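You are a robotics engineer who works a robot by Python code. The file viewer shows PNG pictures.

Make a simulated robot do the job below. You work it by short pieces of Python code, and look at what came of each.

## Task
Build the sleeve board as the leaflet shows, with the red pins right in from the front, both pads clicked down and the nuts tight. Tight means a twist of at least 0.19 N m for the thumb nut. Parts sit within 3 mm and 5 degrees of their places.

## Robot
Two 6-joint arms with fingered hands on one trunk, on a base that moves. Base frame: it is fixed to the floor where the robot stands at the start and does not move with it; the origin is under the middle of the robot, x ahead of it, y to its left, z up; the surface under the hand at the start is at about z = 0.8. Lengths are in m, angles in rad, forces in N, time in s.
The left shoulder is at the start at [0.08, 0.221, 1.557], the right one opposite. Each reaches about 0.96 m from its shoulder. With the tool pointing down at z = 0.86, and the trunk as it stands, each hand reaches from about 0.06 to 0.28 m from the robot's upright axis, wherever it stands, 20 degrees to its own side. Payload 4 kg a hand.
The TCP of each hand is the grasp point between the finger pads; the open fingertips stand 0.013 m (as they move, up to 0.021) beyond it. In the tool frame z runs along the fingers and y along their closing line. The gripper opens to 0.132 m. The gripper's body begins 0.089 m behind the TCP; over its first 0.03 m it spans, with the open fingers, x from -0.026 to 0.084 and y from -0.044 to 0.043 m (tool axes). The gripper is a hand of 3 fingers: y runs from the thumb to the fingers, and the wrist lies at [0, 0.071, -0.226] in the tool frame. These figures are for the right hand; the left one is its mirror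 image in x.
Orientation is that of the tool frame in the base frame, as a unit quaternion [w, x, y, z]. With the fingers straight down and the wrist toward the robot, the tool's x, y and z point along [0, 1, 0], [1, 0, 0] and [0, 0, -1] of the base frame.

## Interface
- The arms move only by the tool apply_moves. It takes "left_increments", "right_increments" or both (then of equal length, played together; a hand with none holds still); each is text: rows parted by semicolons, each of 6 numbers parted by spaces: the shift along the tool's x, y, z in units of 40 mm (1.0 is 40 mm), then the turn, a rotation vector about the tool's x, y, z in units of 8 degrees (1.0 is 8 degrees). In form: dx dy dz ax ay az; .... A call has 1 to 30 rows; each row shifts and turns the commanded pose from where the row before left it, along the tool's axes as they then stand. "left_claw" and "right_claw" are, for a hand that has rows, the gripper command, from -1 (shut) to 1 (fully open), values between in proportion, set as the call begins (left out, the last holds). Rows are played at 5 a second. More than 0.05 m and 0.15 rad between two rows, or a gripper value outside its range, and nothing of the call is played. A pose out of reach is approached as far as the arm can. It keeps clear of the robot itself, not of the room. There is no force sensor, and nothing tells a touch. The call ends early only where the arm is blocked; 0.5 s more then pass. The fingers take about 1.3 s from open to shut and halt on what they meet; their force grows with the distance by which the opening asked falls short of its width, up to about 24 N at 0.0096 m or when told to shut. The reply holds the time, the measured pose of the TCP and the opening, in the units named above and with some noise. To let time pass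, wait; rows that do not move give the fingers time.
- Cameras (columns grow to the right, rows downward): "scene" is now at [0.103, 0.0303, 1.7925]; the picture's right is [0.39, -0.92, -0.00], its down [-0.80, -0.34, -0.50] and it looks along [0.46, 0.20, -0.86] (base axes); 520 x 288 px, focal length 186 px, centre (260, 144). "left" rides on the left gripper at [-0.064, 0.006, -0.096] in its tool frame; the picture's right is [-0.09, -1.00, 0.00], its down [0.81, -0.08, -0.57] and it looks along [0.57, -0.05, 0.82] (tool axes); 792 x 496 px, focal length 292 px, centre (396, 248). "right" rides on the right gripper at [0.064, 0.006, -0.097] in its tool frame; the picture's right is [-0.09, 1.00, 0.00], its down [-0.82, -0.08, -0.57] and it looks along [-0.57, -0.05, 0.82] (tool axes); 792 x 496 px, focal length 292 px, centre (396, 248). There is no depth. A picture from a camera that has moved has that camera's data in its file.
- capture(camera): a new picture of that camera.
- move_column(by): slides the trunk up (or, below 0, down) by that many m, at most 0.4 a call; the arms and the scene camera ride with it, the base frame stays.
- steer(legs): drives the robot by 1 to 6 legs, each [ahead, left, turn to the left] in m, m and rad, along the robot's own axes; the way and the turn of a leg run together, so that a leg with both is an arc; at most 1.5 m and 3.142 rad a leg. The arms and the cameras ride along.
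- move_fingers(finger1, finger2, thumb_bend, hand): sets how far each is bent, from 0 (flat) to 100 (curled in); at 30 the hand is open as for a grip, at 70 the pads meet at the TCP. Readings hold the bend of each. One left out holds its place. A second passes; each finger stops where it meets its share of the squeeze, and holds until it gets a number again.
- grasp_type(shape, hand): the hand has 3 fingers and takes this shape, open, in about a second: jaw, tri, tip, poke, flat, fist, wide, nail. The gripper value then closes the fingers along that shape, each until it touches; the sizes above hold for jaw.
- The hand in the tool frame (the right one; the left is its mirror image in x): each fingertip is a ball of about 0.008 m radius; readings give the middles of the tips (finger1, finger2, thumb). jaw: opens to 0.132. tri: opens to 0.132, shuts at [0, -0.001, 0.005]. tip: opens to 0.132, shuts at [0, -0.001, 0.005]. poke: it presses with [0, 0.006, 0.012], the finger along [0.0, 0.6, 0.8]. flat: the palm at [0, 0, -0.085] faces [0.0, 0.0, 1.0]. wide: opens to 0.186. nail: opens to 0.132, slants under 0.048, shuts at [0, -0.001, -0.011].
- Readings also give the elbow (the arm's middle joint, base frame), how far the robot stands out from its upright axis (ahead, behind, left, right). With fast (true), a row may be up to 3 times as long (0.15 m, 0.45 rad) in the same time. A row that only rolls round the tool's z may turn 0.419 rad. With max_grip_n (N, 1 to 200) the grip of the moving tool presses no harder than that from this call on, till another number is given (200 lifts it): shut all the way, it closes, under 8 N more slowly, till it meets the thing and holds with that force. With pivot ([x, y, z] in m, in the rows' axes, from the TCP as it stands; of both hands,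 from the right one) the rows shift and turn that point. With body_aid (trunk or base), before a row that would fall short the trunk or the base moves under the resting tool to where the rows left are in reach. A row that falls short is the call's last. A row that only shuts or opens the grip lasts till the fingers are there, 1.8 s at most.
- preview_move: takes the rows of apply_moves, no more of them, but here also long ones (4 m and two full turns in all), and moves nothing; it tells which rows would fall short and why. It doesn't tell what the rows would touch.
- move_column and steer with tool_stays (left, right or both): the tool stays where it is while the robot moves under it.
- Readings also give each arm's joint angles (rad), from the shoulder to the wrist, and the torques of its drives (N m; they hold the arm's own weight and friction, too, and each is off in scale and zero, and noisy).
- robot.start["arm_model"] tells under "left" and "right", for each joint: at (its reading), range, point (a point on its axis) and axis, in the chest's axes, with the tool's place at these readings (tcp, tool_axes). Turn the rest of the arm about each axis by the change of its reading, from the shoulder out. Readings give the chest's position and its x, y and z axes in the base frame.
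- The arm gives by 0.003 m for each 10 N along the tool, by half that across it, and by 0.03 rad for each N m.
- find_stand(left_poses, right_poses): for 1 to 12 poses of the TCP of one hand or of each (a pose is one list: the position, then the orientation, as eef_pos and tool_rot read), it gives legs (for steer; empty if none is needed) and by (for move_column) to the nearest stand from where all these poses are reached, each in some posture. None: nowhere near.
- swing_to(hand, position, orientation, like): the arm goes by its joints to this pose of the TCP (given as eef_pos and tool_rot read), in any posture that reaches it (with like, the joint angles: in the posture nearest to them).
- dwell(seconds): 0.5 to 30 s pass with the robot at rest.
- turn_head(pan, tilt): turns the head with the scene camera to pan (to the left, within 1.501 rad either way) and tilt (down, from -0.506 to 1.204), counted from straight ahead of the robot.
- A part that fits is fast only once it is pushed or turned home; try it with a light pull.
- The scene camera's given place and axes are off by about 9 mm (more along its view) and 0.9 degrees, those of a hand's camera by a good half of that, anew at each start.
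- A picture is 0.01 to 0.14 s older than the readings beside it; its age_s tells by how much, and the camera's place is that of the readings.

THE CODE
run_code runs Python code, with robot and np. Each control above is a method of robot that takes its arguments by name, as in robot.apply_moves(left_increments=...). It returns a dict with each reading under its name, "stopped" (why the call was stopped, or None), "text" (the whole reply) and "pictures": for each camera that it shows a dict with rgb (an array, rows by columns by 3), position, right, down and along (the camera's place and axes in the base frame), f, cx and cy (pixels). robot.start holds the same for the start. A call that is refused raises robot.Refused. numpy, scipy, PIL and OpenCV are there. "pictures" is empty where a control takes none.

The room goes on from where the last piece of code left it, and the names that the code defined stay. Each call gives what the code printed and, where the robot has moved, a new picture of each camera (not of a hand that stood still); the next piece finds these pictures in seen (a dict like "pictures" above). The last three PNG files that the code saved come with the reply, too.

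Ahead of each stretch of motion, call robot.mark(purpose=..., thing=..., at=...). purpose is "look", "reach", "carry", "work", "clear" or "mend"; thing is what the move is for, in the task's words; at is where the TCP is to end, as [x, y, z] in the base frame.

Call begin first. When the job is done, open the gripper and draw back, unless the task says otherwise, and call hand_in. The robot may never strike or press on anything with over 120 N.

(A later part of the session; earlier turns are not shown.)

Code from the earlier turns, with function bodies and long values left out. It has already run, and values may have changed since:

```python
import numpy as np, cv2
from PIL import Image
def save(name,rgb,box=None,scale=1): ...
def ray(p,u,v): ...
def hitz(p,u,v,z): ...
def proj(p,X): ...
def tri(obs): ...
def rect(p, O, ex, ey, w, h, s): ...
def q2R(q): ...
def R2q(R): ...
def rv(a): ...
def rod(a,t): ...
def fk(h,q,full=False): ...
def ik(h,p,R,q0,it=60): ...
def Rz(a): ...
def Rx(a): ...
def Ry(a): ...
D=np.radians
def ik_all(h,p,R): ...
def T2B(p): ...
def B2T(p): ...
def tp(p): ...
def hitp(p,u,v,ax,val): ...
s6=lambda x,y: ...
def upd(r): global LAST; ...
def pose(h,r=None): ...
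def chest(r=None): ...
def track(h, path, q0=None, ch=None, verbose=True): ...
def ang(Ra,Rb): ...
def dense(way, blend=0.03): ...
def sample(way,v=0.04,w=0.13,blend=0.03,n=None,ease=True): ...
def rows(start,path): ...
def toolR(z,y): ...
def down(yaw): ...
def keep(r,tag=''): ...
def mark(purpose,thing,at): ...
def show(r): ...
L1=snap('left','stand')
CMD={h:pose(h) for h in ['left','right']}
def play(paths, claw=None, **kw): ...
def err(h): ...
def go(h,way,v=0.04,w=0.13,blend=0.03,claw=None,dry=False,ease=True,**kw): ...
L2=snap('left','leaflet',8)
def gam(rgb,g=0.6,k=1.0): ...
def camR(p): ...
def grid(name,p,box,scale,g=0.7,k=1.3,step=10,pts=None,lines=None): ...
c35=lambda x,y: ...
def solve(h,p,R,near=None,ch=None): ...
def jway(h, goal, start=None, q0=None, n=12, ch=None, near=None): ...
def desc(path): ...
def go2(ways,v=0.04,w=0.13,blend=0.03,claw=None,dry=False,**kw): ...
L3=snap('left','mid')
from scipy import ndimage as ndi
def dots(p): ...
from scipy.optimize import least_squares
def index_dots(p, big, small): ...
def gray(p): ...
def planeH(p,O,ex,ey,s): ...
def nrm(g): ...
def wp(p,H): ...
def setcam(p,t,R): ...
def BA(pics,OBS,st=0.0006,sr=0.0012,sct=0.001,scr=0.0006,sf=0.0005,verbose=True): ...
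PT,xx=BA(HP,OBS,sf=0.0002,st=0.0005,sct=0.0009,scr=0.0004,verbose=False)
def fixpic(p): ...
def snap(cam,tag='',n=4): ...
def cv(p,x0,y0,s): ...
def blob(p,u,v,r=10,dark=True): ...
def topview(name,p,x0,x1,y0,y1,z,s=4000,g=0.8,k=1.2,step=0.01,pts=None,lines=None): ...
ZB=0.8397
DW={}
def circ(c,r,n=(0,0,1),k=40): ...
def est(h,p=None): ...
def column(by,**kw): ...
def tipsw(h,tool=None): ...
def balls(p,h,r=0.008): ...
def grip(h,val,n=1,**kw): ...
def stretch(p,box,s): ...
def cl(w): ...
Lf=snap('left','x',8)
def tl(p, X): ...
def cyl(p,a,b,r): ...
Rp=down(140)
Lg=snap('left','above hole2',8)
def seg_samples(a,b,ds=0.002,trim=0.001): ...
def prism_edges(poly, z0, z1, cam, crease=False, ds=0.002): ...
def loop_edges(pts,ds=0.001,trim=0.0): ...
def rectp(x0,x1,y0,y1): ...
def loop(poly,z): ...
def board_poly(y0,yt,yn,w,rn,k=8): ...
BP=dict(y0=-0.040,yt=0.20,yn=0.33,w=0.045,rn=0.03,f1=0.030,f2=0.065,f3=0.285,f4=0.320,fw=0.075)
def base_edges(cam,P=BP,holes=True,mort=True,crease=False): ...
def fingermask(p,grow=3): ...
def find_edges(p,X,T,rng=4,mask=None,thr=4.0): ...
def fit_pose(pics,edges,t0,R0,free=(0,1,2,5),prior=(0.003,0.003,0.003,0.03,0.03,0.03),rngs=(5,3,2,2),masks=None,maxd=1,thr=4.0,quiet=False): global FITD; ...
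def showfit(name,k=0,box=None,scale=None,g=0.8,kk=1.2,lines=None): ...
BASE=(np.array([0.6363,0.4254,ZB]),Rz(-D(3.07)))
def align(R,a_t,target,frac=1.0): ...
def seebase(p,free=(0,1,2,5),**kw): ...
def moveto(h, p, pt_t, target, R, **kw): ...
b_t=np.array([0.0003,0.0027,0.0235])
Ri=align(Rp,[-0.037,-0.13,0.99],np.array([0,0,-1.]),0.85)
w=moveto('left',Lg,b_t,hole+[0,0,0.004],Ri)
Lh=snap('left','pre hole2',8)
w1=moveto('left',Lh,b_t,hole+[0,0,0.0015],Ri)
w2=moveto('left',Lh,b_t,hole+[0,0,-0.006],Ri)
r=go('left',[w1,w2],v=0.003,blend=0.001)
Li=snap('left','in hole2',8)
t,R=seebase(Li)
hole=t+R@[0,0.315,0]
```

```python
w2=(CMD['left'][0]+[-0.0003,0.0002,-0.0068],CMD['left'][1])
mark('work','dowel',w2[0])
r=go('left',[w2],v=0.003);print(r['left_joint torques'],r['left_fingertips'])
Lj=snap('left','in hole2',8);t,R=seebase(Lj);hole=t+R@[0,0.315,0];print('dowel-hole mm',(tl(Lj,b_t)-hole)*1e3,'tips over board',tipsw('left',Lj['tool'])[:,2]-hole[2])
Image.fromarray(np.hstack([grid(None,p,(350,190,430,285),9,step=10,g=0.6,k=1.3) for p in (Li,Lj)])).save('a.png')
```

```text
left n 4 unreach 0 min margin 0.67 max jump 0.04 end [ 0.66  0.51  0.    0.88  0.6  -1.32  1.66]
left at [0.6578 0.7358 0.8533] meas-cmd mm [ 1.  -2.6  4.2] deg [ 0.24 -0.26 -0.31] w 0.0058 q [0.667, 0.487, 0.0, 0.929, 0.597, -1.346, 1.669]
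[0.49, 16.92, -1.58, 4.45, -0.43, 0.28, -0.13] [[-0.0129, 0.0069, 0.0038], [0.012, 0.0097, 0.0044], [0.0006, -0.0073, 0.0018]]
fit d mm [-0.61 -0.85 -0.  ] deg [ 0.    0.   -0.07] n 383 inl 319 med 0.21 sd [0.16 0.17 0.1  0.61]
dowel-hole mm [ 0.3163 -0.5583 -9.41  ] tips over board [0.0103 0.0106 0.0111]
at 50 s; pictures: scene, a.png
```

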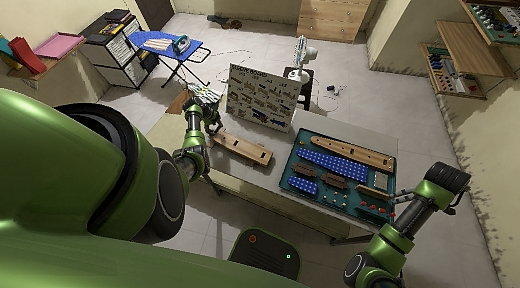

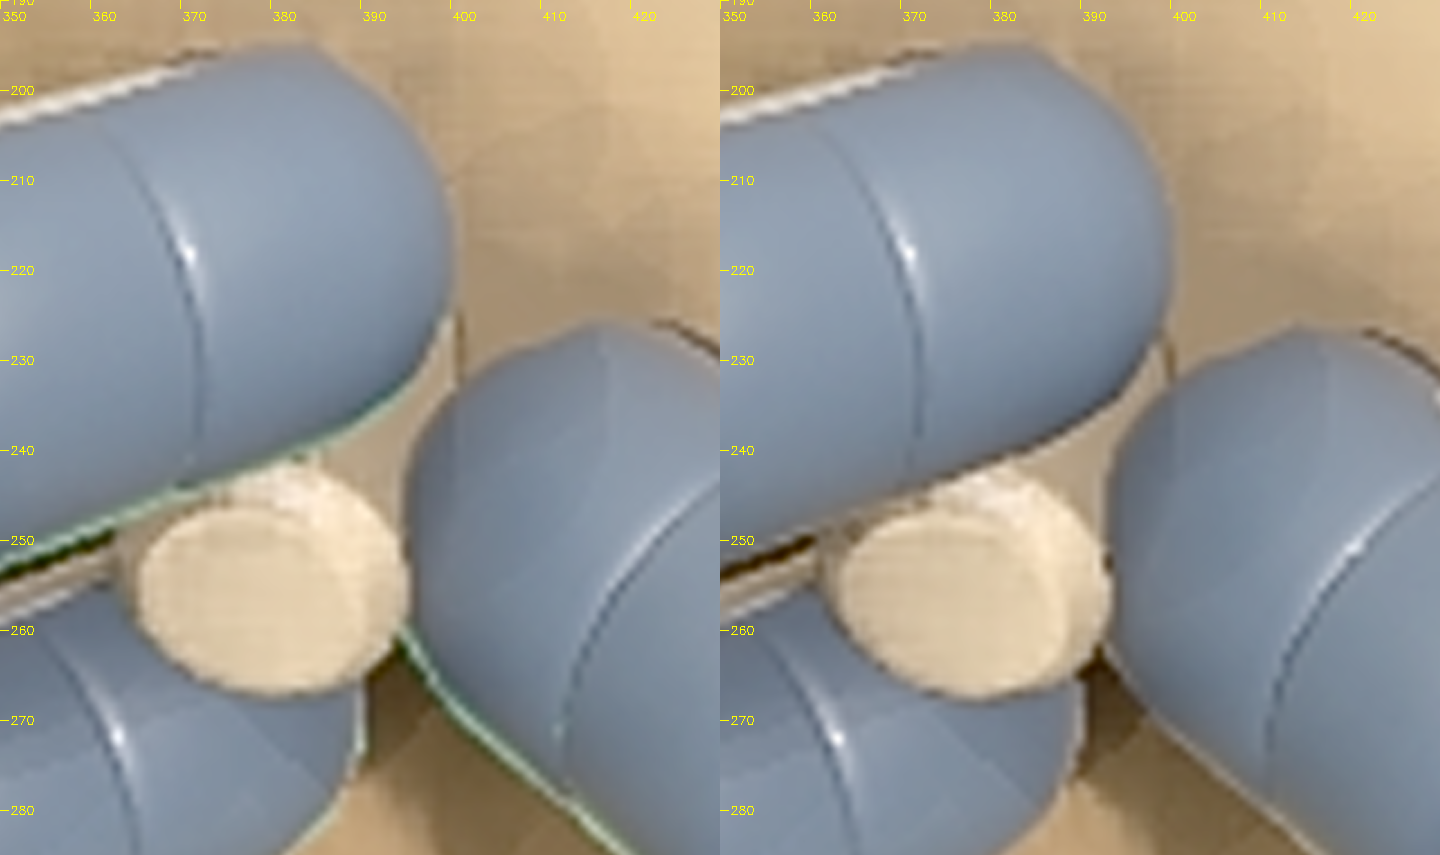

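```python
off=Li['tool'][0]-(CMD['left'][0]+[0.0003,-0.0002,0.0068])
p0,R0c=CMD['left'];p0=p0+[0,0,0.003]
mark('work','dowel',p0+[0,0,0.02])
r=play({'left':[(p0,R0c)]*3},{'left':cl(0.018)})
r=go('left',[(p0+[0,0,0.02],Rp)],v=0.008,w=0.05);print(r['left_joint torques'],r['left_fingertips'])
Lk=snap('left','over dowel',8);t,R=seebase(Lk);hole=t+R@[0,0.315,0];print(hole)
grid('a.png',Lk,(340,180,440,280),11,step=10,g=0.6,k=1.3,lines=[proj(Lk,circ(hole,0.0065)),proj(Lk,circ(hole+[0,0,0.012],0.0045)),proj(Lk,circ(hole+[0,0,0.015],0.0045))])
```

```text
left n 4 unreach 0 min margin 0.62 max jump 0.05 end [ 0.71  0.45  0.    1.01  0.71 -1.38  1.63]
left at [0.6552 0.7373 0.8724] meas-cmd mm [-1.6 -1.1  0.3] deg [-0.03  0.11  0.18] w 0.0187 q [0.712, 0.431, 0.0, 1.058, 0.698, -1.405, 1.644]
[-0.4, 18.86, -1.55, 6.56, 0.35, -0.19, 0.06] [[-0.0125, 0.017, 0.006], [0.0119, 0.0176, 0.0047], [0.0003, -0.0185, 0.0037]]
fit d mm [-0.81  0.69 -0.46] deg [0.   0.   0.04] n 468 inl 398 med 0.17 sd [0.18 0.13 0.12 0.65]
[0.6521 0.7407 0.8392]
at 52 s; pictures: scene, left, a.png
```

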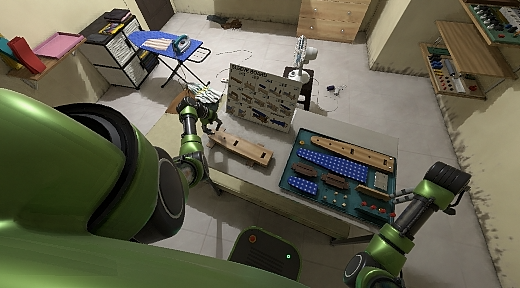

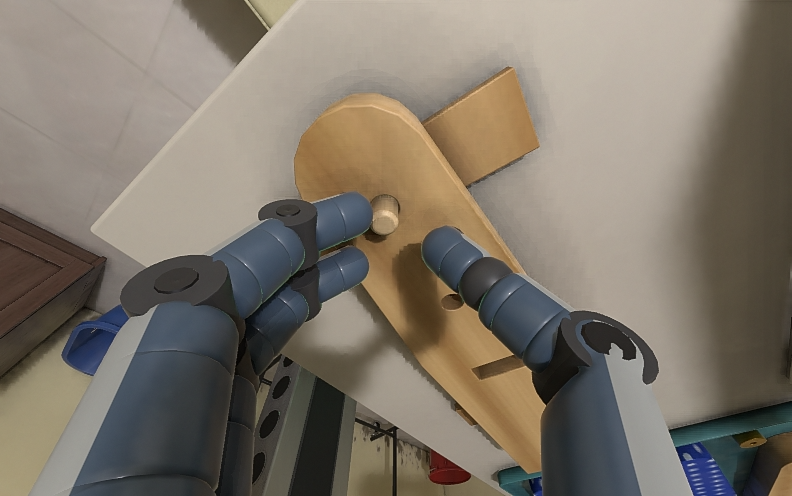

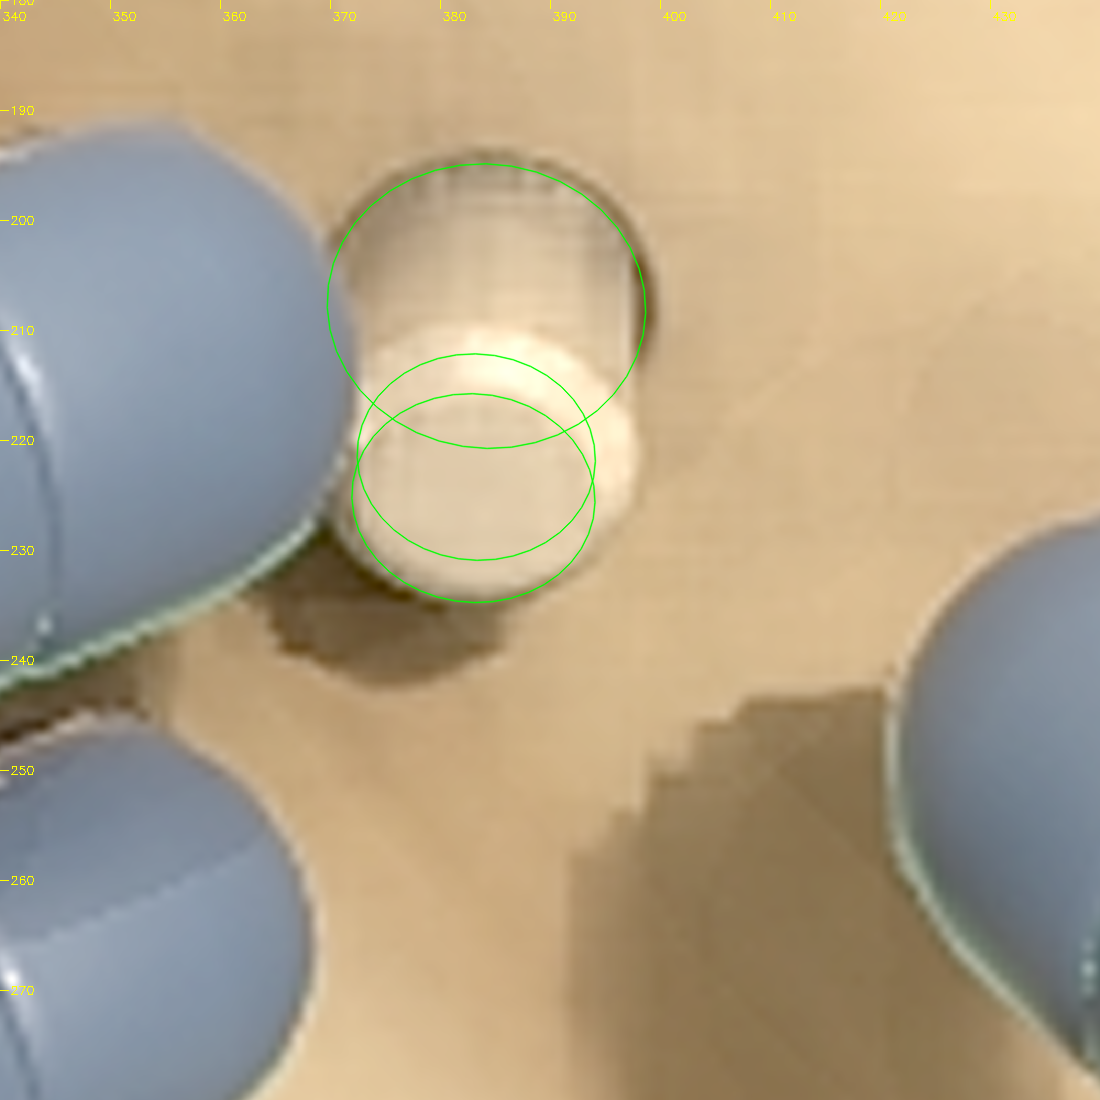

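```python
th=np.array([0.0003,-0.0185,0.0037])
w1=moveto('left',Lk,th,hole+[0,0,0.029],Rp);w2=moveto('left',Lk,th,hole+[0,0,0.012],Rp)
mark('work','dowel',w2[0])
r=go('left',[w1,w2],v=0.006,blend=0.002);print(r['left_joint torques'],r['left_fingertips'])
Ll=snap('left','press',8);t,R=seebase(Ll);hole=t+R@[0,0.315,0];print(hole,'tips-hole',(tipsw('left',Ll['tool'])-hole)*1e3)
```

```text
left n 9 unreach 0 min margin 0.59 max jump 0.03 end [ 0.76  0.45  0.    0.97  0.72 -1.37  1.55]
left at [0.6423 0.752  0.8671] meas-cmd mm [ 2.9 -2.  12.3] deg [-0.23 -0.8   0.2 ] w 0.019 q [0.759, 0.436, 0.0, 1.023, 0.721, -1.407, 1.578]
[1.53, 8.77, -1.53, -0.34, -2.4, 0.65, -0.32] [[-0.0125, 0.017, 0.006], [0.0119, 0.0176, 0.0047], [-0.0003, -0.0162, 0.0027]]
fit d mm [-0.13  0.32 -0.28] deg [ 0.    0.   -0.06] n 387 inl 310 med 0.28 sd [0.2  0.13 0.18 0.69]
[0.6534 0.7403 0.8394] tips-hole [[-16.2418  32.095   21.5952]
 [-32.4197  13.8074  22.7123]
 [  1.2668   1.4108  25.3233]]
at 54 s; pictures: scene, right, left
```

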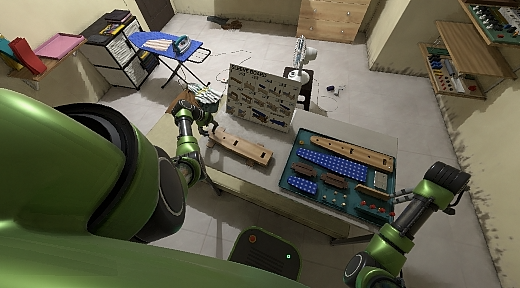

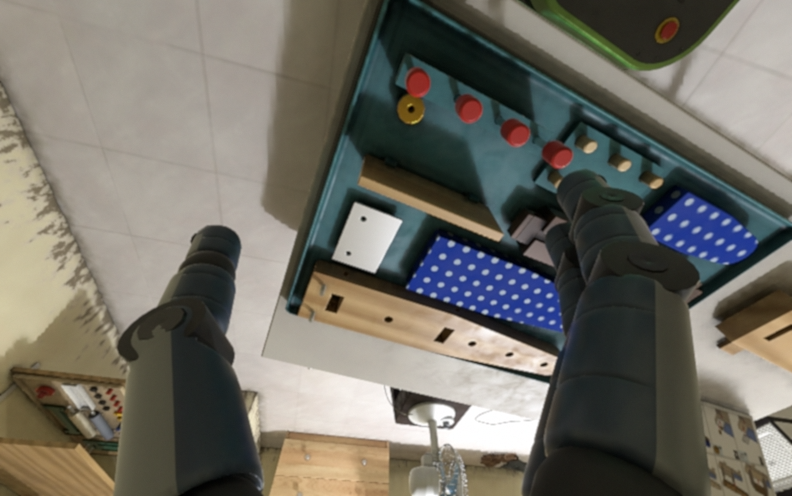

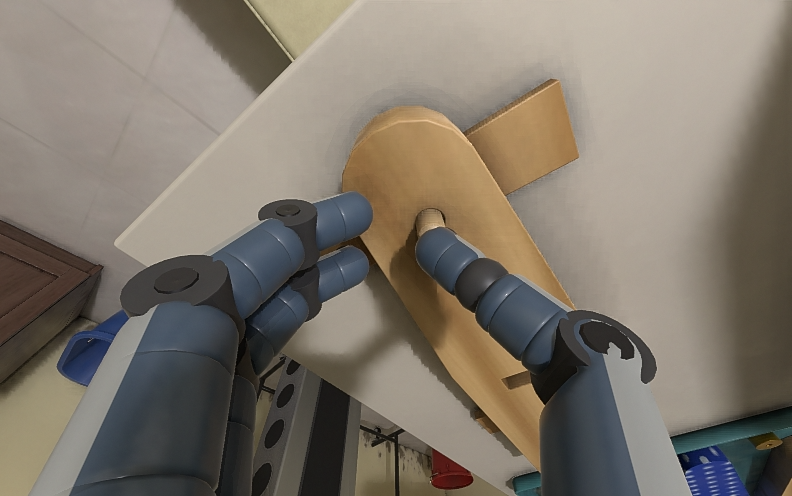

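```python
w2=(CMD['left'][0]+[-0.002,0.0,-0.009],CMD['left'][1])
mark('work','dowel',w2[0])
r=go('left',[w2],v=0.003);print(r['left_joint torques'],r['left_fingertips'])
Lm=snap('left','press',8);t,R=seebase(Lm);hole=t+R@[0,0.315,0];print(hole,'tips-hole',(tipsw('left',Lm['tool'])-hole)*1e3)
Image.fromarray(np.hstack([grid(None,p,(390,190,480,290),8,step=10,g=0.6,k=1.3) for p in (Ll,Lm)])).save('a.png')
```

```text
left n 5 unreach 0 min margin 0.64 max jump 0.09 end [ 0.76  0.47  0.    0.9   0.72 -1.34  1.52]
left at [0.6402 0.7534 0.8665] meas-cmd mm [ 2.8 -0.6 20.7] deg [-0.83 -1.58 -0.22] w 0.0187 q [0.768, 0.445, 0.0, 1.0, 0.74, -1.403, 1.555]
[1.34, 0.0, -1.47, -4.96, -4.19, 1.37, -0.54] [[-0.0125, 0.017, 0.006], [0.0119, 0.0176, 0.0047], [-0.0002, -0.0168, 0.0029]]
fit d mm [-0.78  1.22 -0.96] deg [0.   0.   0.03] n 386 inl 310 med 0.21 sd [0.19 0.13 0.14 0.69]
[0.6522 0.7412 0.8387] tips-hole [[-16.4097  32.6482  21.641 ]
 [-32.687   14.4405  22.6105]
 [  1.2969   1.4404  25.6273]]
at 56 s; pictures: scene, a.png
```

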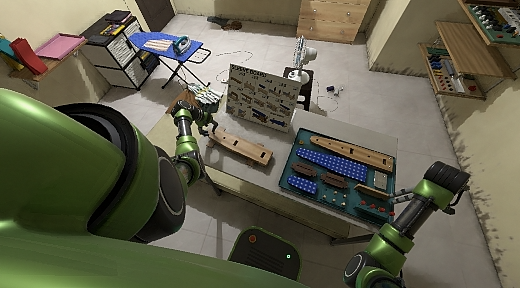

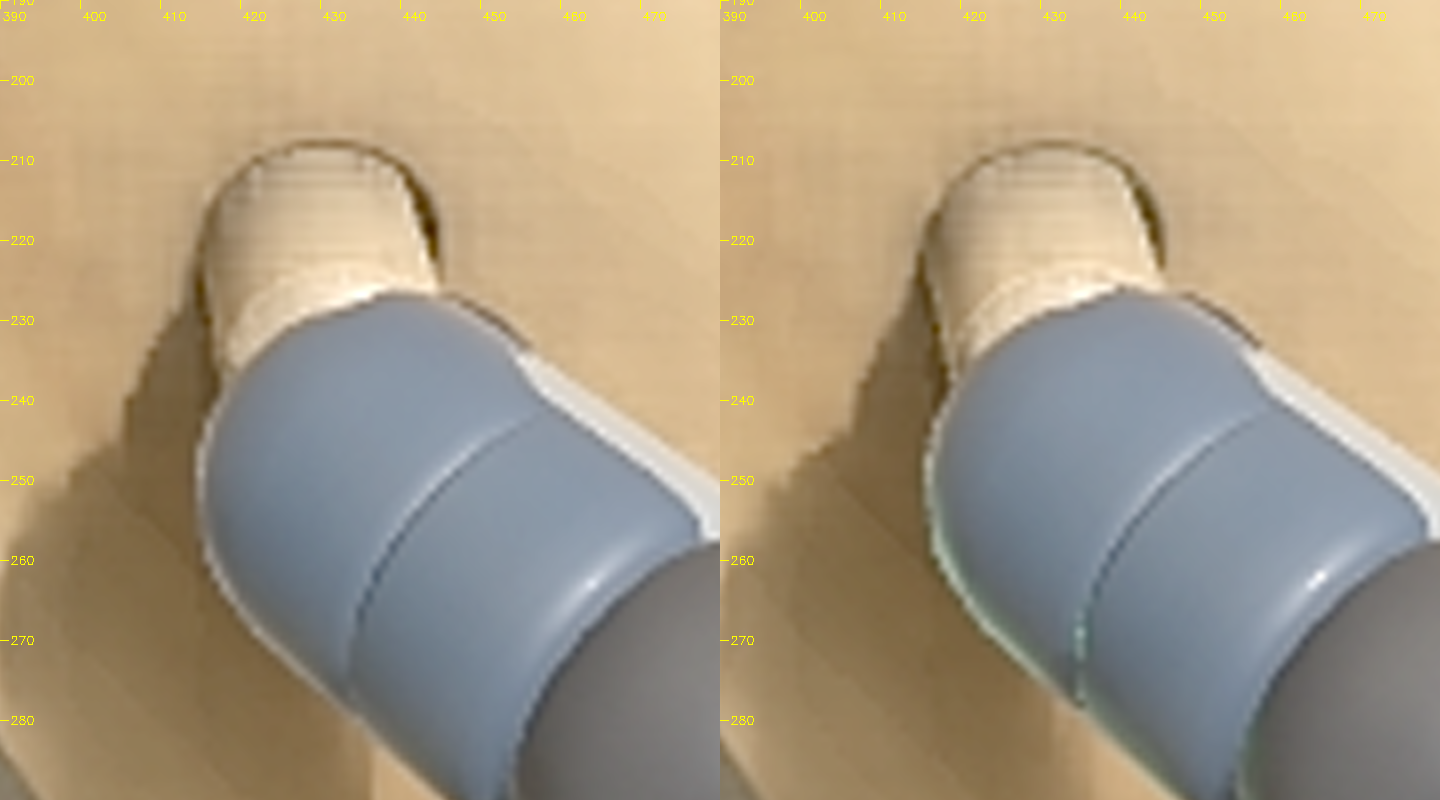

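```python
LP=np.array([v for k,v in PT.items() if k.startswith('leaf')]);c0=np.median(LP,0)
U,s,Vt=np.linalg.svd(LP-LP.mean(0));n=Vt[2]*np.sign(-Vt[2][0]);ex=np.cross([0,0,1.],n);ex/=np.linalg.norm(ex);ey=-np.cross(n,ex);print(n,ex,ey,s)
c0=LP.mean(0)
def leaf(p,u,v,w,h,s):
    o,d=ray(p,u,v);X=o+d*((c0-o)@n)/(d@n);return gam(rect(p,X-ex*w/2-ey*h/2,ex,ey,w,h,s),0.7,1.8)
Image.fromarray(np.hstack([leaf(L1,205,70,0.085,0.06,10000),leaf(L1,166,157,0.03,0.06,10000)])).save('a.png')
Image.fromarray(np.hstack([leaf(L2,375,145,0.085,0.06,9000),leaf(L2,290,110,0.085,0.06,9000)])).save('b.png')
c=np.r_[DW['bl'][:2],0.812];u,v,a=blob(Lf,395,184,18);c=hitz(Lf,395.8,184.3,0.812)
grid('c.png',Lf,(375,165,420,205),20,step=5,g=0.5,k=2,lines=[proj(Lf,circ(c,0.0065)),proj(Lf,circ(c-[0,0,0.008],0.0065))])
```

```text
[-0.8674 -0.0146  0.4974] [ 0.0169 -0.9999  0.    ] [-0.4973 -0.0084 -0.8675] [0.7664 0.5659 0.0014]
at 56 s; pictures: a.png, b.png, c.png
```

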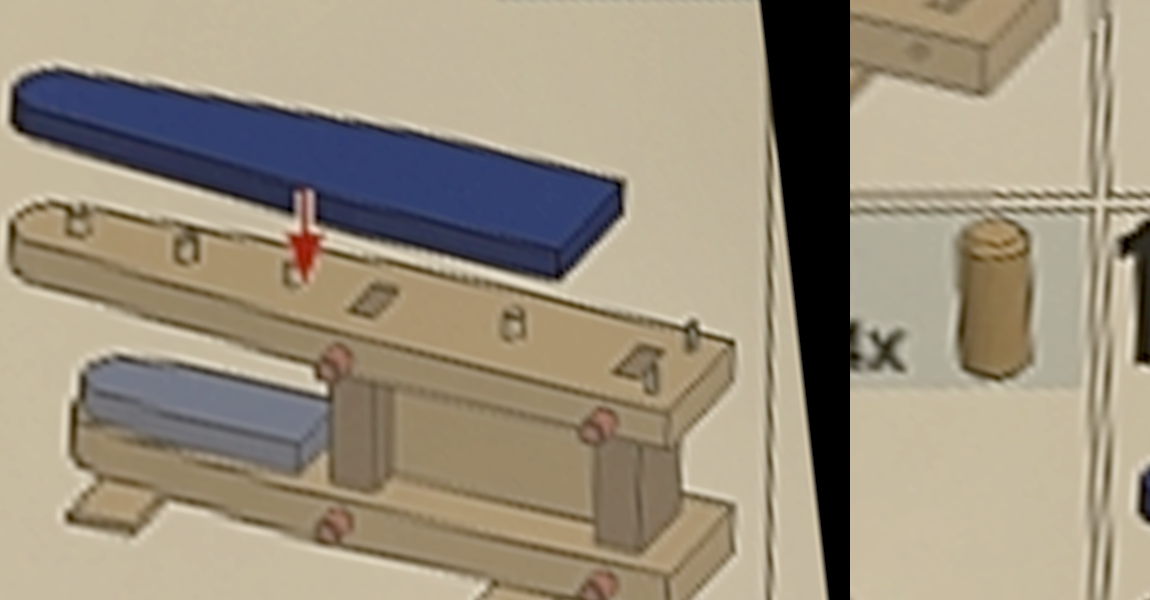

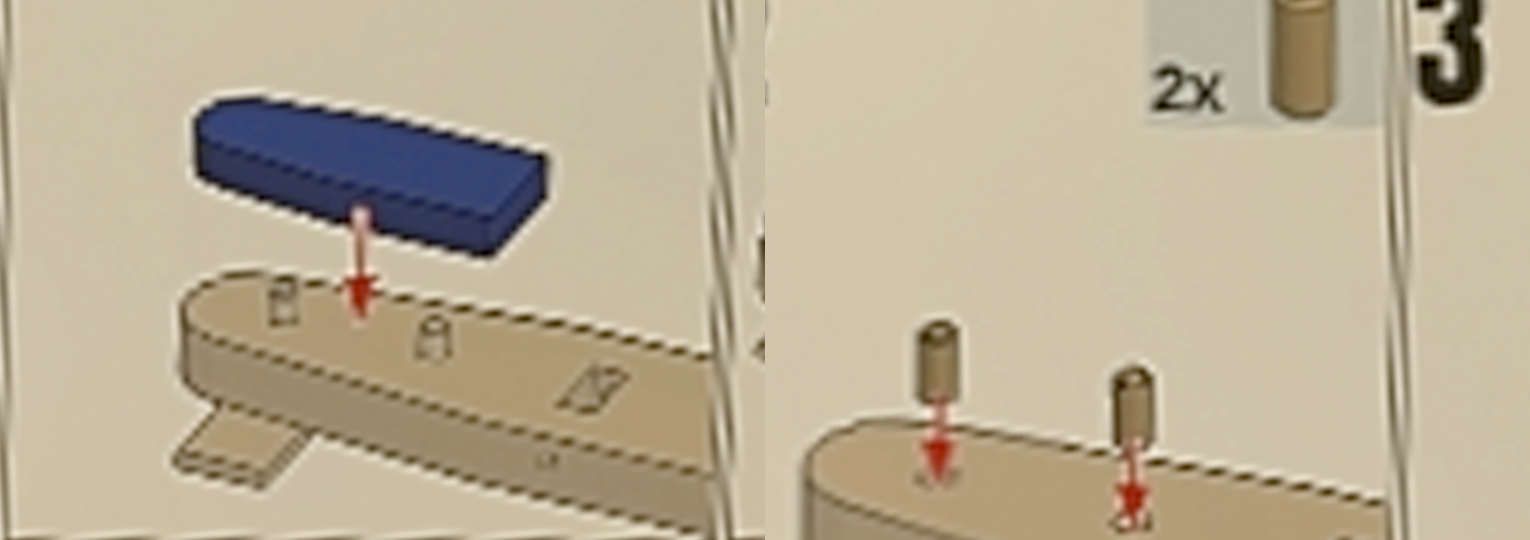

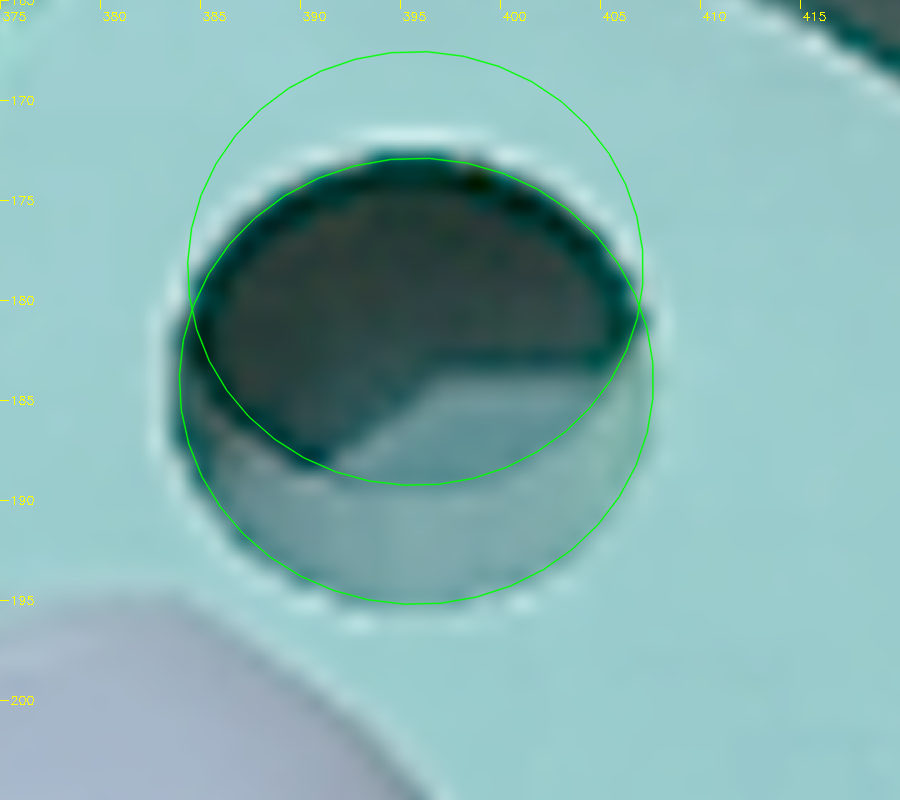

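```python
def tiltx(R,deg): return R@Rx(D(deg))
Rg=tiltx(down(112),-4);print(Rg[:,1])
ax_t=np.array([0.0,0.0045,0.0036])
g=np.r_[DW['fl'][:2],0.8245]-Rg@ax_t
mark('clear','dowel',[0.64,0.75,0.915])
p0=CMD['left'][0]
r=go('left',[(np.array([p0[0]+0.002,p0[1]-0.002,0.88]),Rp),(np.array([0.645,0.73,0.915]),Rp)],v=0.02,blend=0.01)
Ln=snap('left','after dowel',6);t,R=seebase(Ln);hole=t+R@[0,0.315,0];print(t,hole)
grid('a.png',Ln,(330,130,450,230),10,step=10,g=0.6,k=1.3,lines=[proj(Ln,circ(hole,0.0065)),proj(Ln,circ(hole+[0,0,0.015],0.0045))])
mark('reach','dowel',g)
r=go('left',[(np.array([0.635,0.62,0.93]),down(137)),(np.array([0.56,0.12,0.92]),Rg),(g+[0,0,0.033],Rg)],v=0.045,blend=0.04,claw=cl(0.026))
Lo=snap('left','above dowel',8)
def dowel_edges(cam,h=0.0165):
    # origin at the top centre
    v=cam[:2]/np.linalg.norm(cam[:2]);s=np.array([-v[1],v[0]]);e=[]
    for sg in (1,-1): e+=seg_samples([*(sg*0.006*s),-h+0.002],[*(sg*0.006*s),-0.002],0.0007,0)
    for q,t in loop_edges(circ([0,0,-0.0015],0.006,k=32),0.001):
        if q[:2]@v<-0.001: e.append((q,t))
    return e
def seedowel(p,X,**kw):
    t,R=fit_pose([p],lambda c:dowel_edges(c,**kw),X,np.eye(3),free=(0,1),prior=(0.005,)*6,rngs=(4,2,2));return t
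d=seedowel(Lo,DW['fl']);print(d);showfit('b.png',scale=12)
```

```text
[-0.3737  0.9249  0.0698]
left n 6 unreach 0 min margin 0.51 max jump 0.09 end [ 0.71  0.4   0.    1.21  0.69 -1.5   1.72]
left at [0.6447 0.7286 0.9134] meas-cmd mm [-0.3 -1.4 -1.6] deg [-0.14  0.08 -0.08] w 0.0187 q [0.716, 0.37, 0.0, 1.274, 0.691, -1.529, 1.737]
fit d mm [ 0.05  0.21 -1.14] deg [ 0.    0.   -0.01] n 454 inl 379 med 0.21 sd [0.16 0.15 0.19 0.63]
[0.6364 0.4256 0.8386] [0.6533 0.7402 0.8386]
left n 18 unreach 0 min margin 0.38 max jump 0.13 end [-0.76  0.23  0.    1.32  0.29 -0.99  2.63]
left at [0.552  0.062  0.8621] meas-cmd mm [-2.9 -0.4  1.3] deg [ 0.23 -0.01 -0.1 ] w 0.0265 q [-0.775, 0.223, 0.0, 1.344, 0.283, -0.998, 2.641]
fit d mm [-1.47  0.51  0.  ] deg [0. 0. 0.] n 26 inl 14 med 0.63 sd [0.28 0.22]
[0.5517 0.0673 0.8285]
at 63 s; pictures: scene, left, a.png, b.png
```

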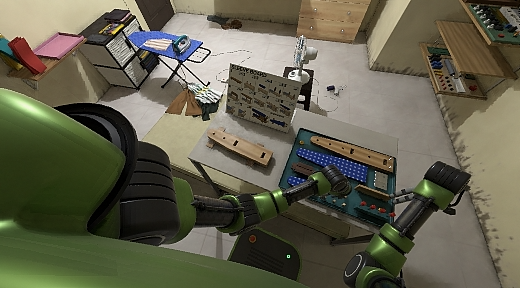

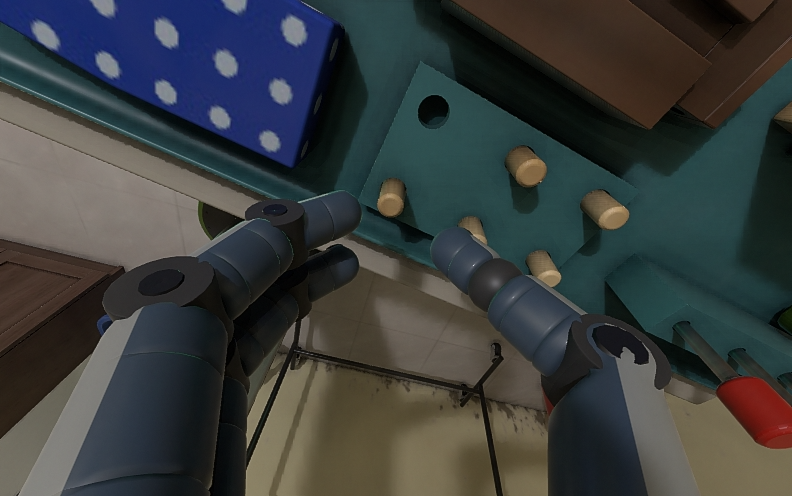

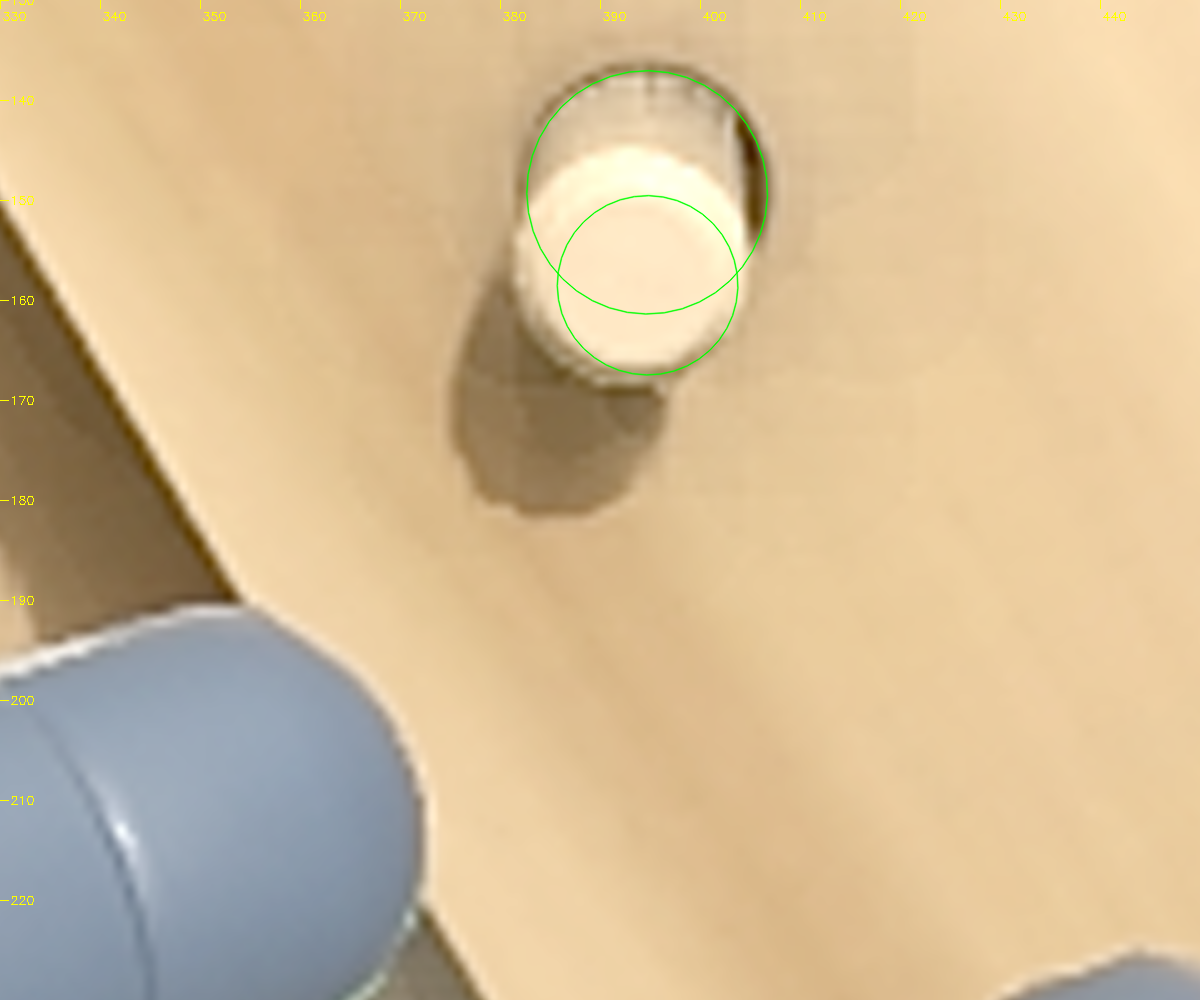

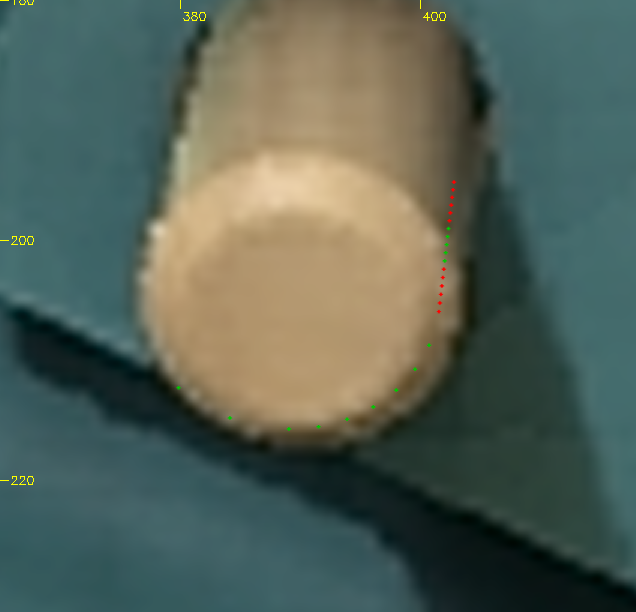

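```python
def fingermask(p,grow=3):
    im=cv2.GaussianBlur(p['rgb'].astype(np.float32),(0,0),1.0);s=im.sum(2)+1
    m=((im[...,2]-im[...,0])/s>0.02)&((im[...,2]-im[...,1])/s>0.012)&(im[...,2]<im[...,0]*2.3+5)
    m|=(np.abs(im[...,2]-im[...,0])/s<0.018)&(s<330)
    m[:165]=False
    return ndi.binary_dilation(ndi.binary_opening(m,iterations=2),iterations=grow)
d=hitz(Lo,389.7,206.3,0.8285);print(d,hitz(Lo,390,205,0.827))
d=(d+hitz(Lo,390,205,0.827))/2
w=moveto('left',Lo,ax_t,[d[0],d[1],0.8243],Rg)
mark('reach','dowel',w[0])
r=go('left',[(w[0]+[0,0,0.018],w[1]),w],v=0.01,blend=0.003)
Lp=snap('left','at dowel',8)
def totool(p,X): t,R=p['tool'];return (np.asarray(X)-t)@R
top=np.r_[d[:2],0.8285];print(totool(Lp,top))
grid('a.png',Lp,(350,200,430,280),12,step=5,g=0.6,k=1.6,lines=[proj(Lp,circ(top,0.0045)),proj(Lp,circ(top-[0,0,0.0015],0.006)),proj(Lp,circ(top-[0,0,0.0165],0.0065))],pts=[proj(Lp,tl(Lp,ax_t)+[0,0,0.0042])])
```

```text
[0.5517 0.0665 0.8285] [0.5516 0.0665 0.827 ]
left n 6 unreach 0 min margin 0.39 max jump 0.04 end [-0.75  0.25  0.    1.19  0.33 -0.88  2.58]
left at [0.5538 0.0609 0.8278] meas-cmd mm [-2.2 -1.9  1.8] deg [-0.29  0.27 -0.1 ] w 0.0266 q [-0.768, 0.246, 0.0, 1.208, 0.318, -0.888, 2.599]
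[ 0.0001  0.0065 -0.0005]
at 64 s; pictures: scene, left, a.png
```

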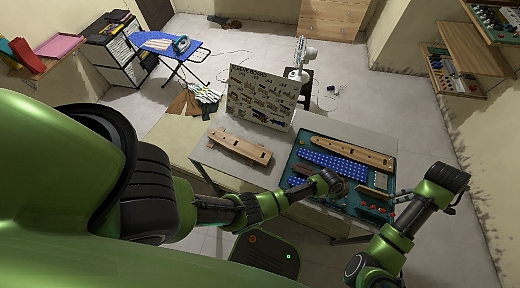

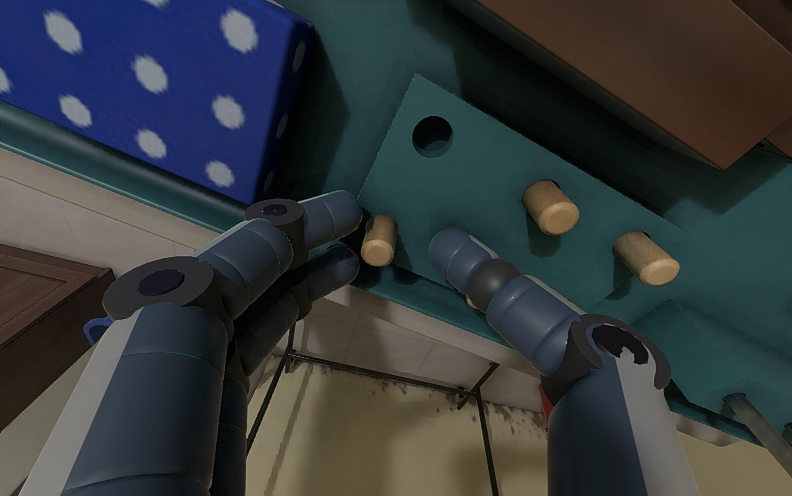

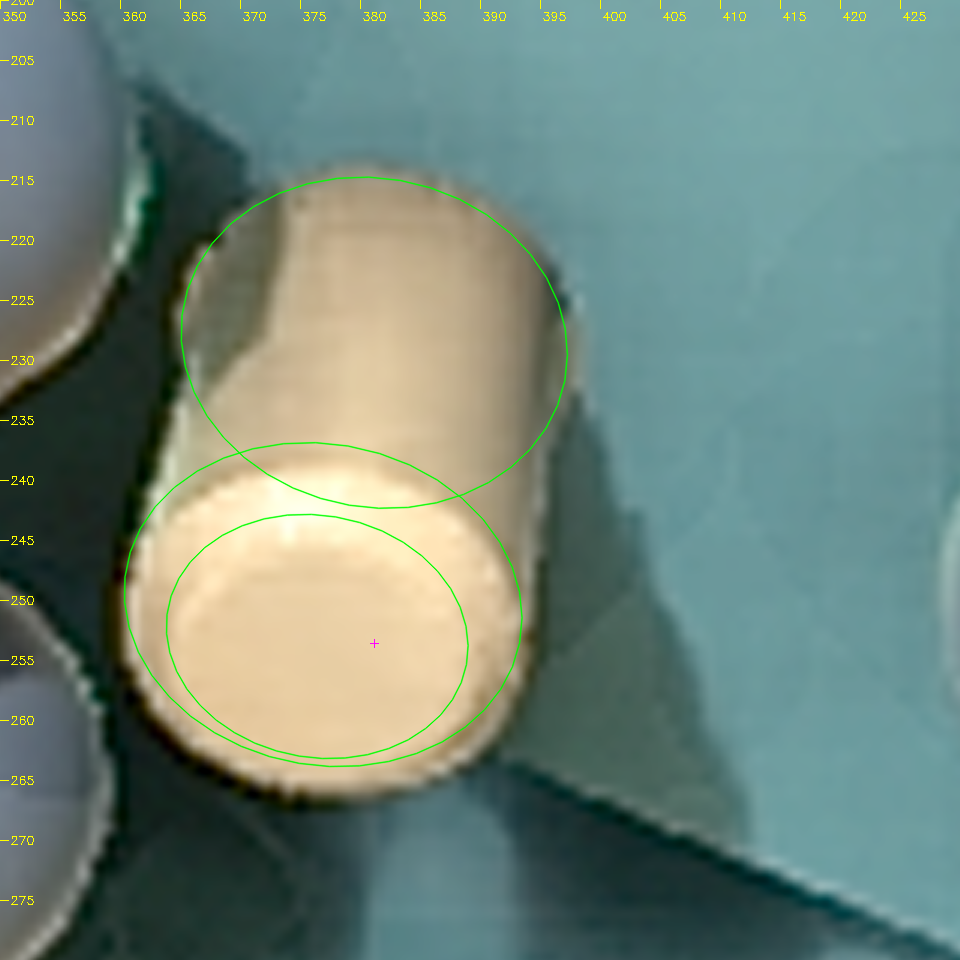

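```python
for k in DW: DW[k][2]=0.830
w=(CMD['left'][0]+0.0017*Rg[:,1]+[0,0,0.0005],CMD['left'][1])
r=play({'left':[w]*8},{'left':cl(0.003)},max_grip_n=5);err('left');print(r['left_fingertips'])
Lq=snap('left','gripped',8)
grid('a.png',Lq,(350,200,430,280),12,step=5,g=0.6,k=1.6)
```

```text
left at [0.5542 0.062  0.8263] meas-cmd mm [-1.2 -2.4 -0.3] deg [-0.29  0.27 -0.1 ] w 0.0032 q [-0.766, 0.241, 0.0, 1.216, 0.319, -0.892, 2.597]
[[-0.0123, 0.0107, 0.0054], [0.0114, 0.0103, 0.0046], [-0.0008, -0.01, 0.004]]
at 66 s; pictures: scene, left, a.png
```

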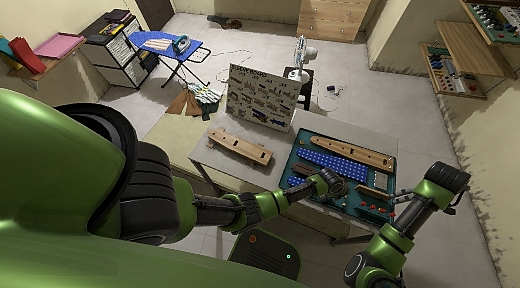

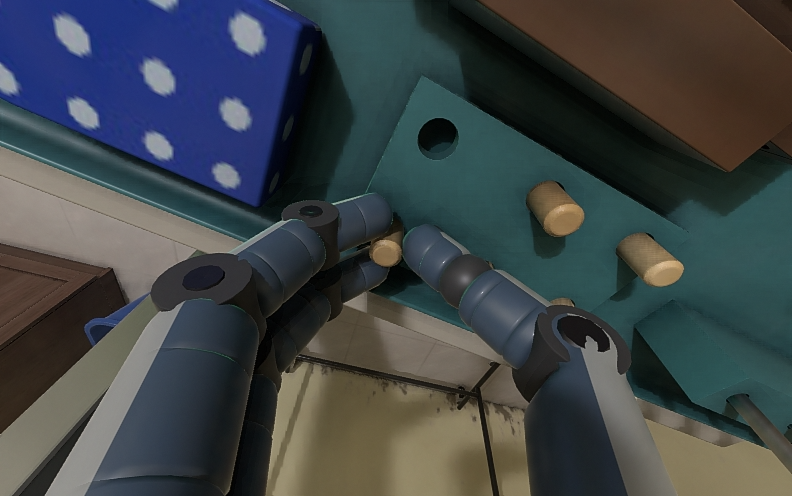

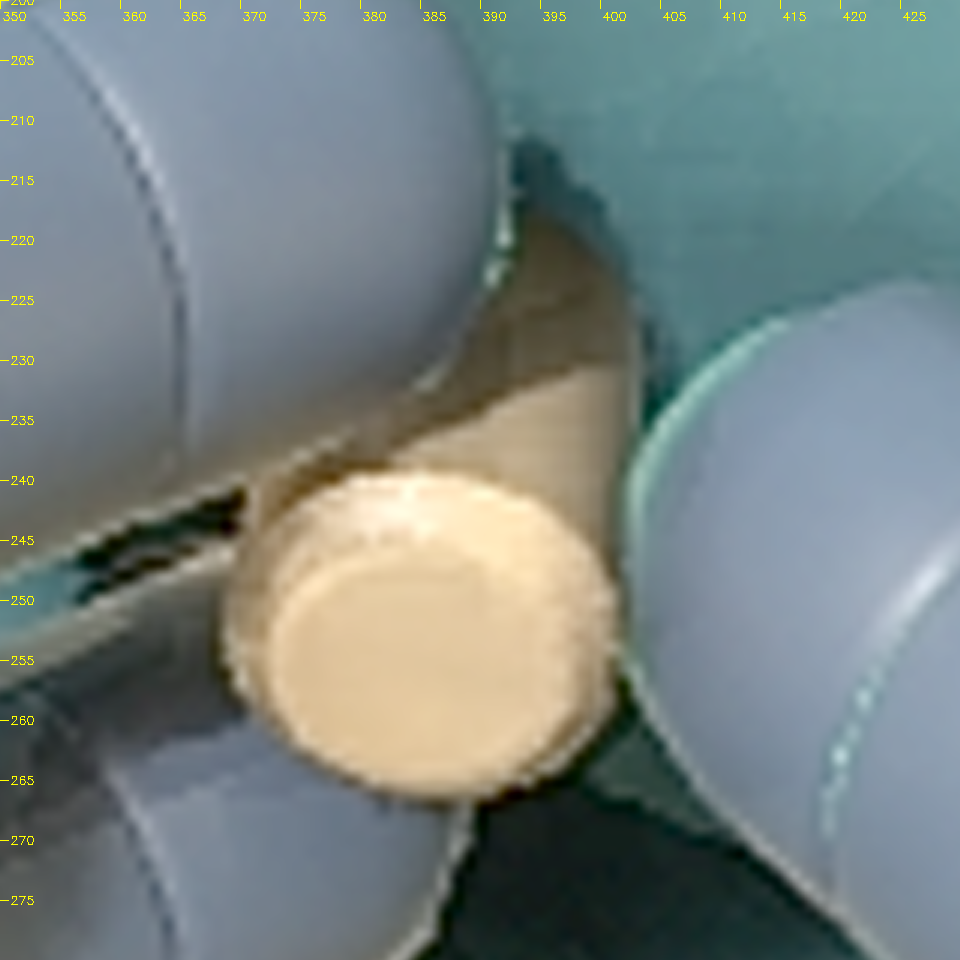

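```python
r=upd(robot.dwell(seconds=0.5));print(r['left_fingertips'],r['left_grip_width'],r['left_bend'])
Lq=snap('left','gripped',8)
grid('a.png',Lq,(350,200,430,280),12,step=5,g=0.6,k=1.6)
```

```text
[[-0.0123, 0.0107, 0.0054], [0.0119, 0.0078, 0.0066], [-0.0008, -0.01, 0.004]] 0.0028 [69.0, 69.0, 69.0]
at 67 s; pictures: scene, a.png
```

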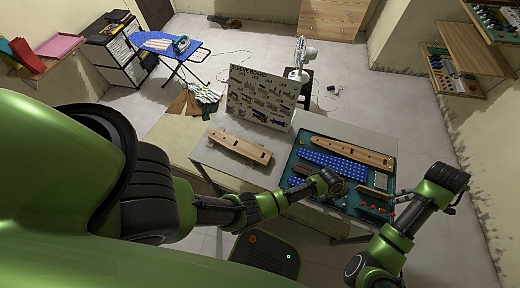

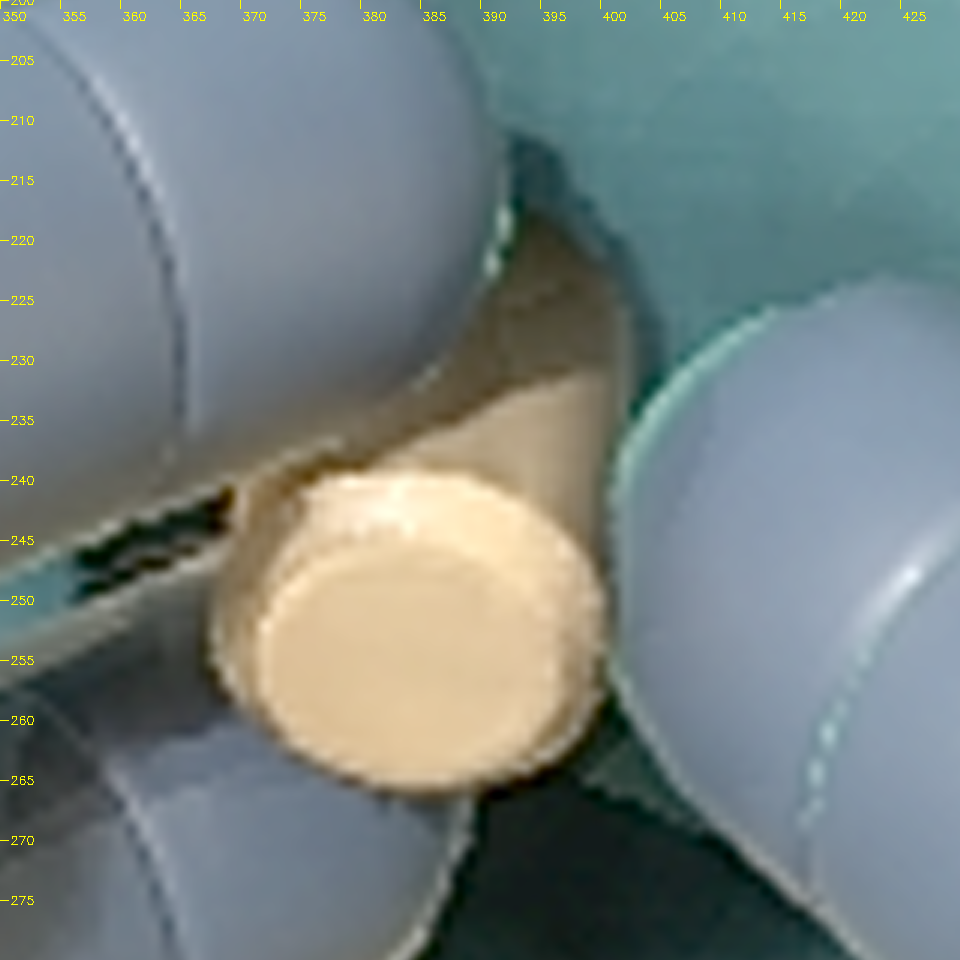

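```python
Rp2=tiltx(down(140),-4)
hole1=BASE[0]+BASE[1]@[0,0.245,0]
mark('carry','dowel',hole1+[0,0,0.014])
p0=CMD['left'][0]
r=go('left',[(p0+[0,0,0.016],CMD['left'][1]),(p0+[0,0.003,0.04],CMD['left'][1])],v=0.01,blend=0.004);print(r['left_fingertips'])
Lr=snap('left','lifted',8)
def dow_model(p,top,bot): return cyl(p,tl(p,top),tl(p,bot),0.006)
grid('a.png',Lr,(350,200,430,280),12,step=5,g=0.6,k=1.6,lines=dow_model(Lr,[0,0.0042,-0.0005],[0,0.0028,0.0215]))
```

```text
left n 6 unreach 0 min margin 0.38 max jump 0.04 end [-0.75  0.22  0.    1.35  0.3  -1.01  2.62]
left at [0.5528 0.0665 0.8687] meas-cmd mm [-2.6 -0.8  2.1] deg [-0.29  0.27 -0.1 ] w 0.0028 q [-0.761, 0.211, 0.0, 1.375, 0.295, -1.016, 2.641]
[[-0.0123, 0.0107, 0.0054], [0.0119, 0.0078, 0.0066], [-0.0008, -0.01, 0.004]]
at 68 s; pictures: scene, left, a.png
```

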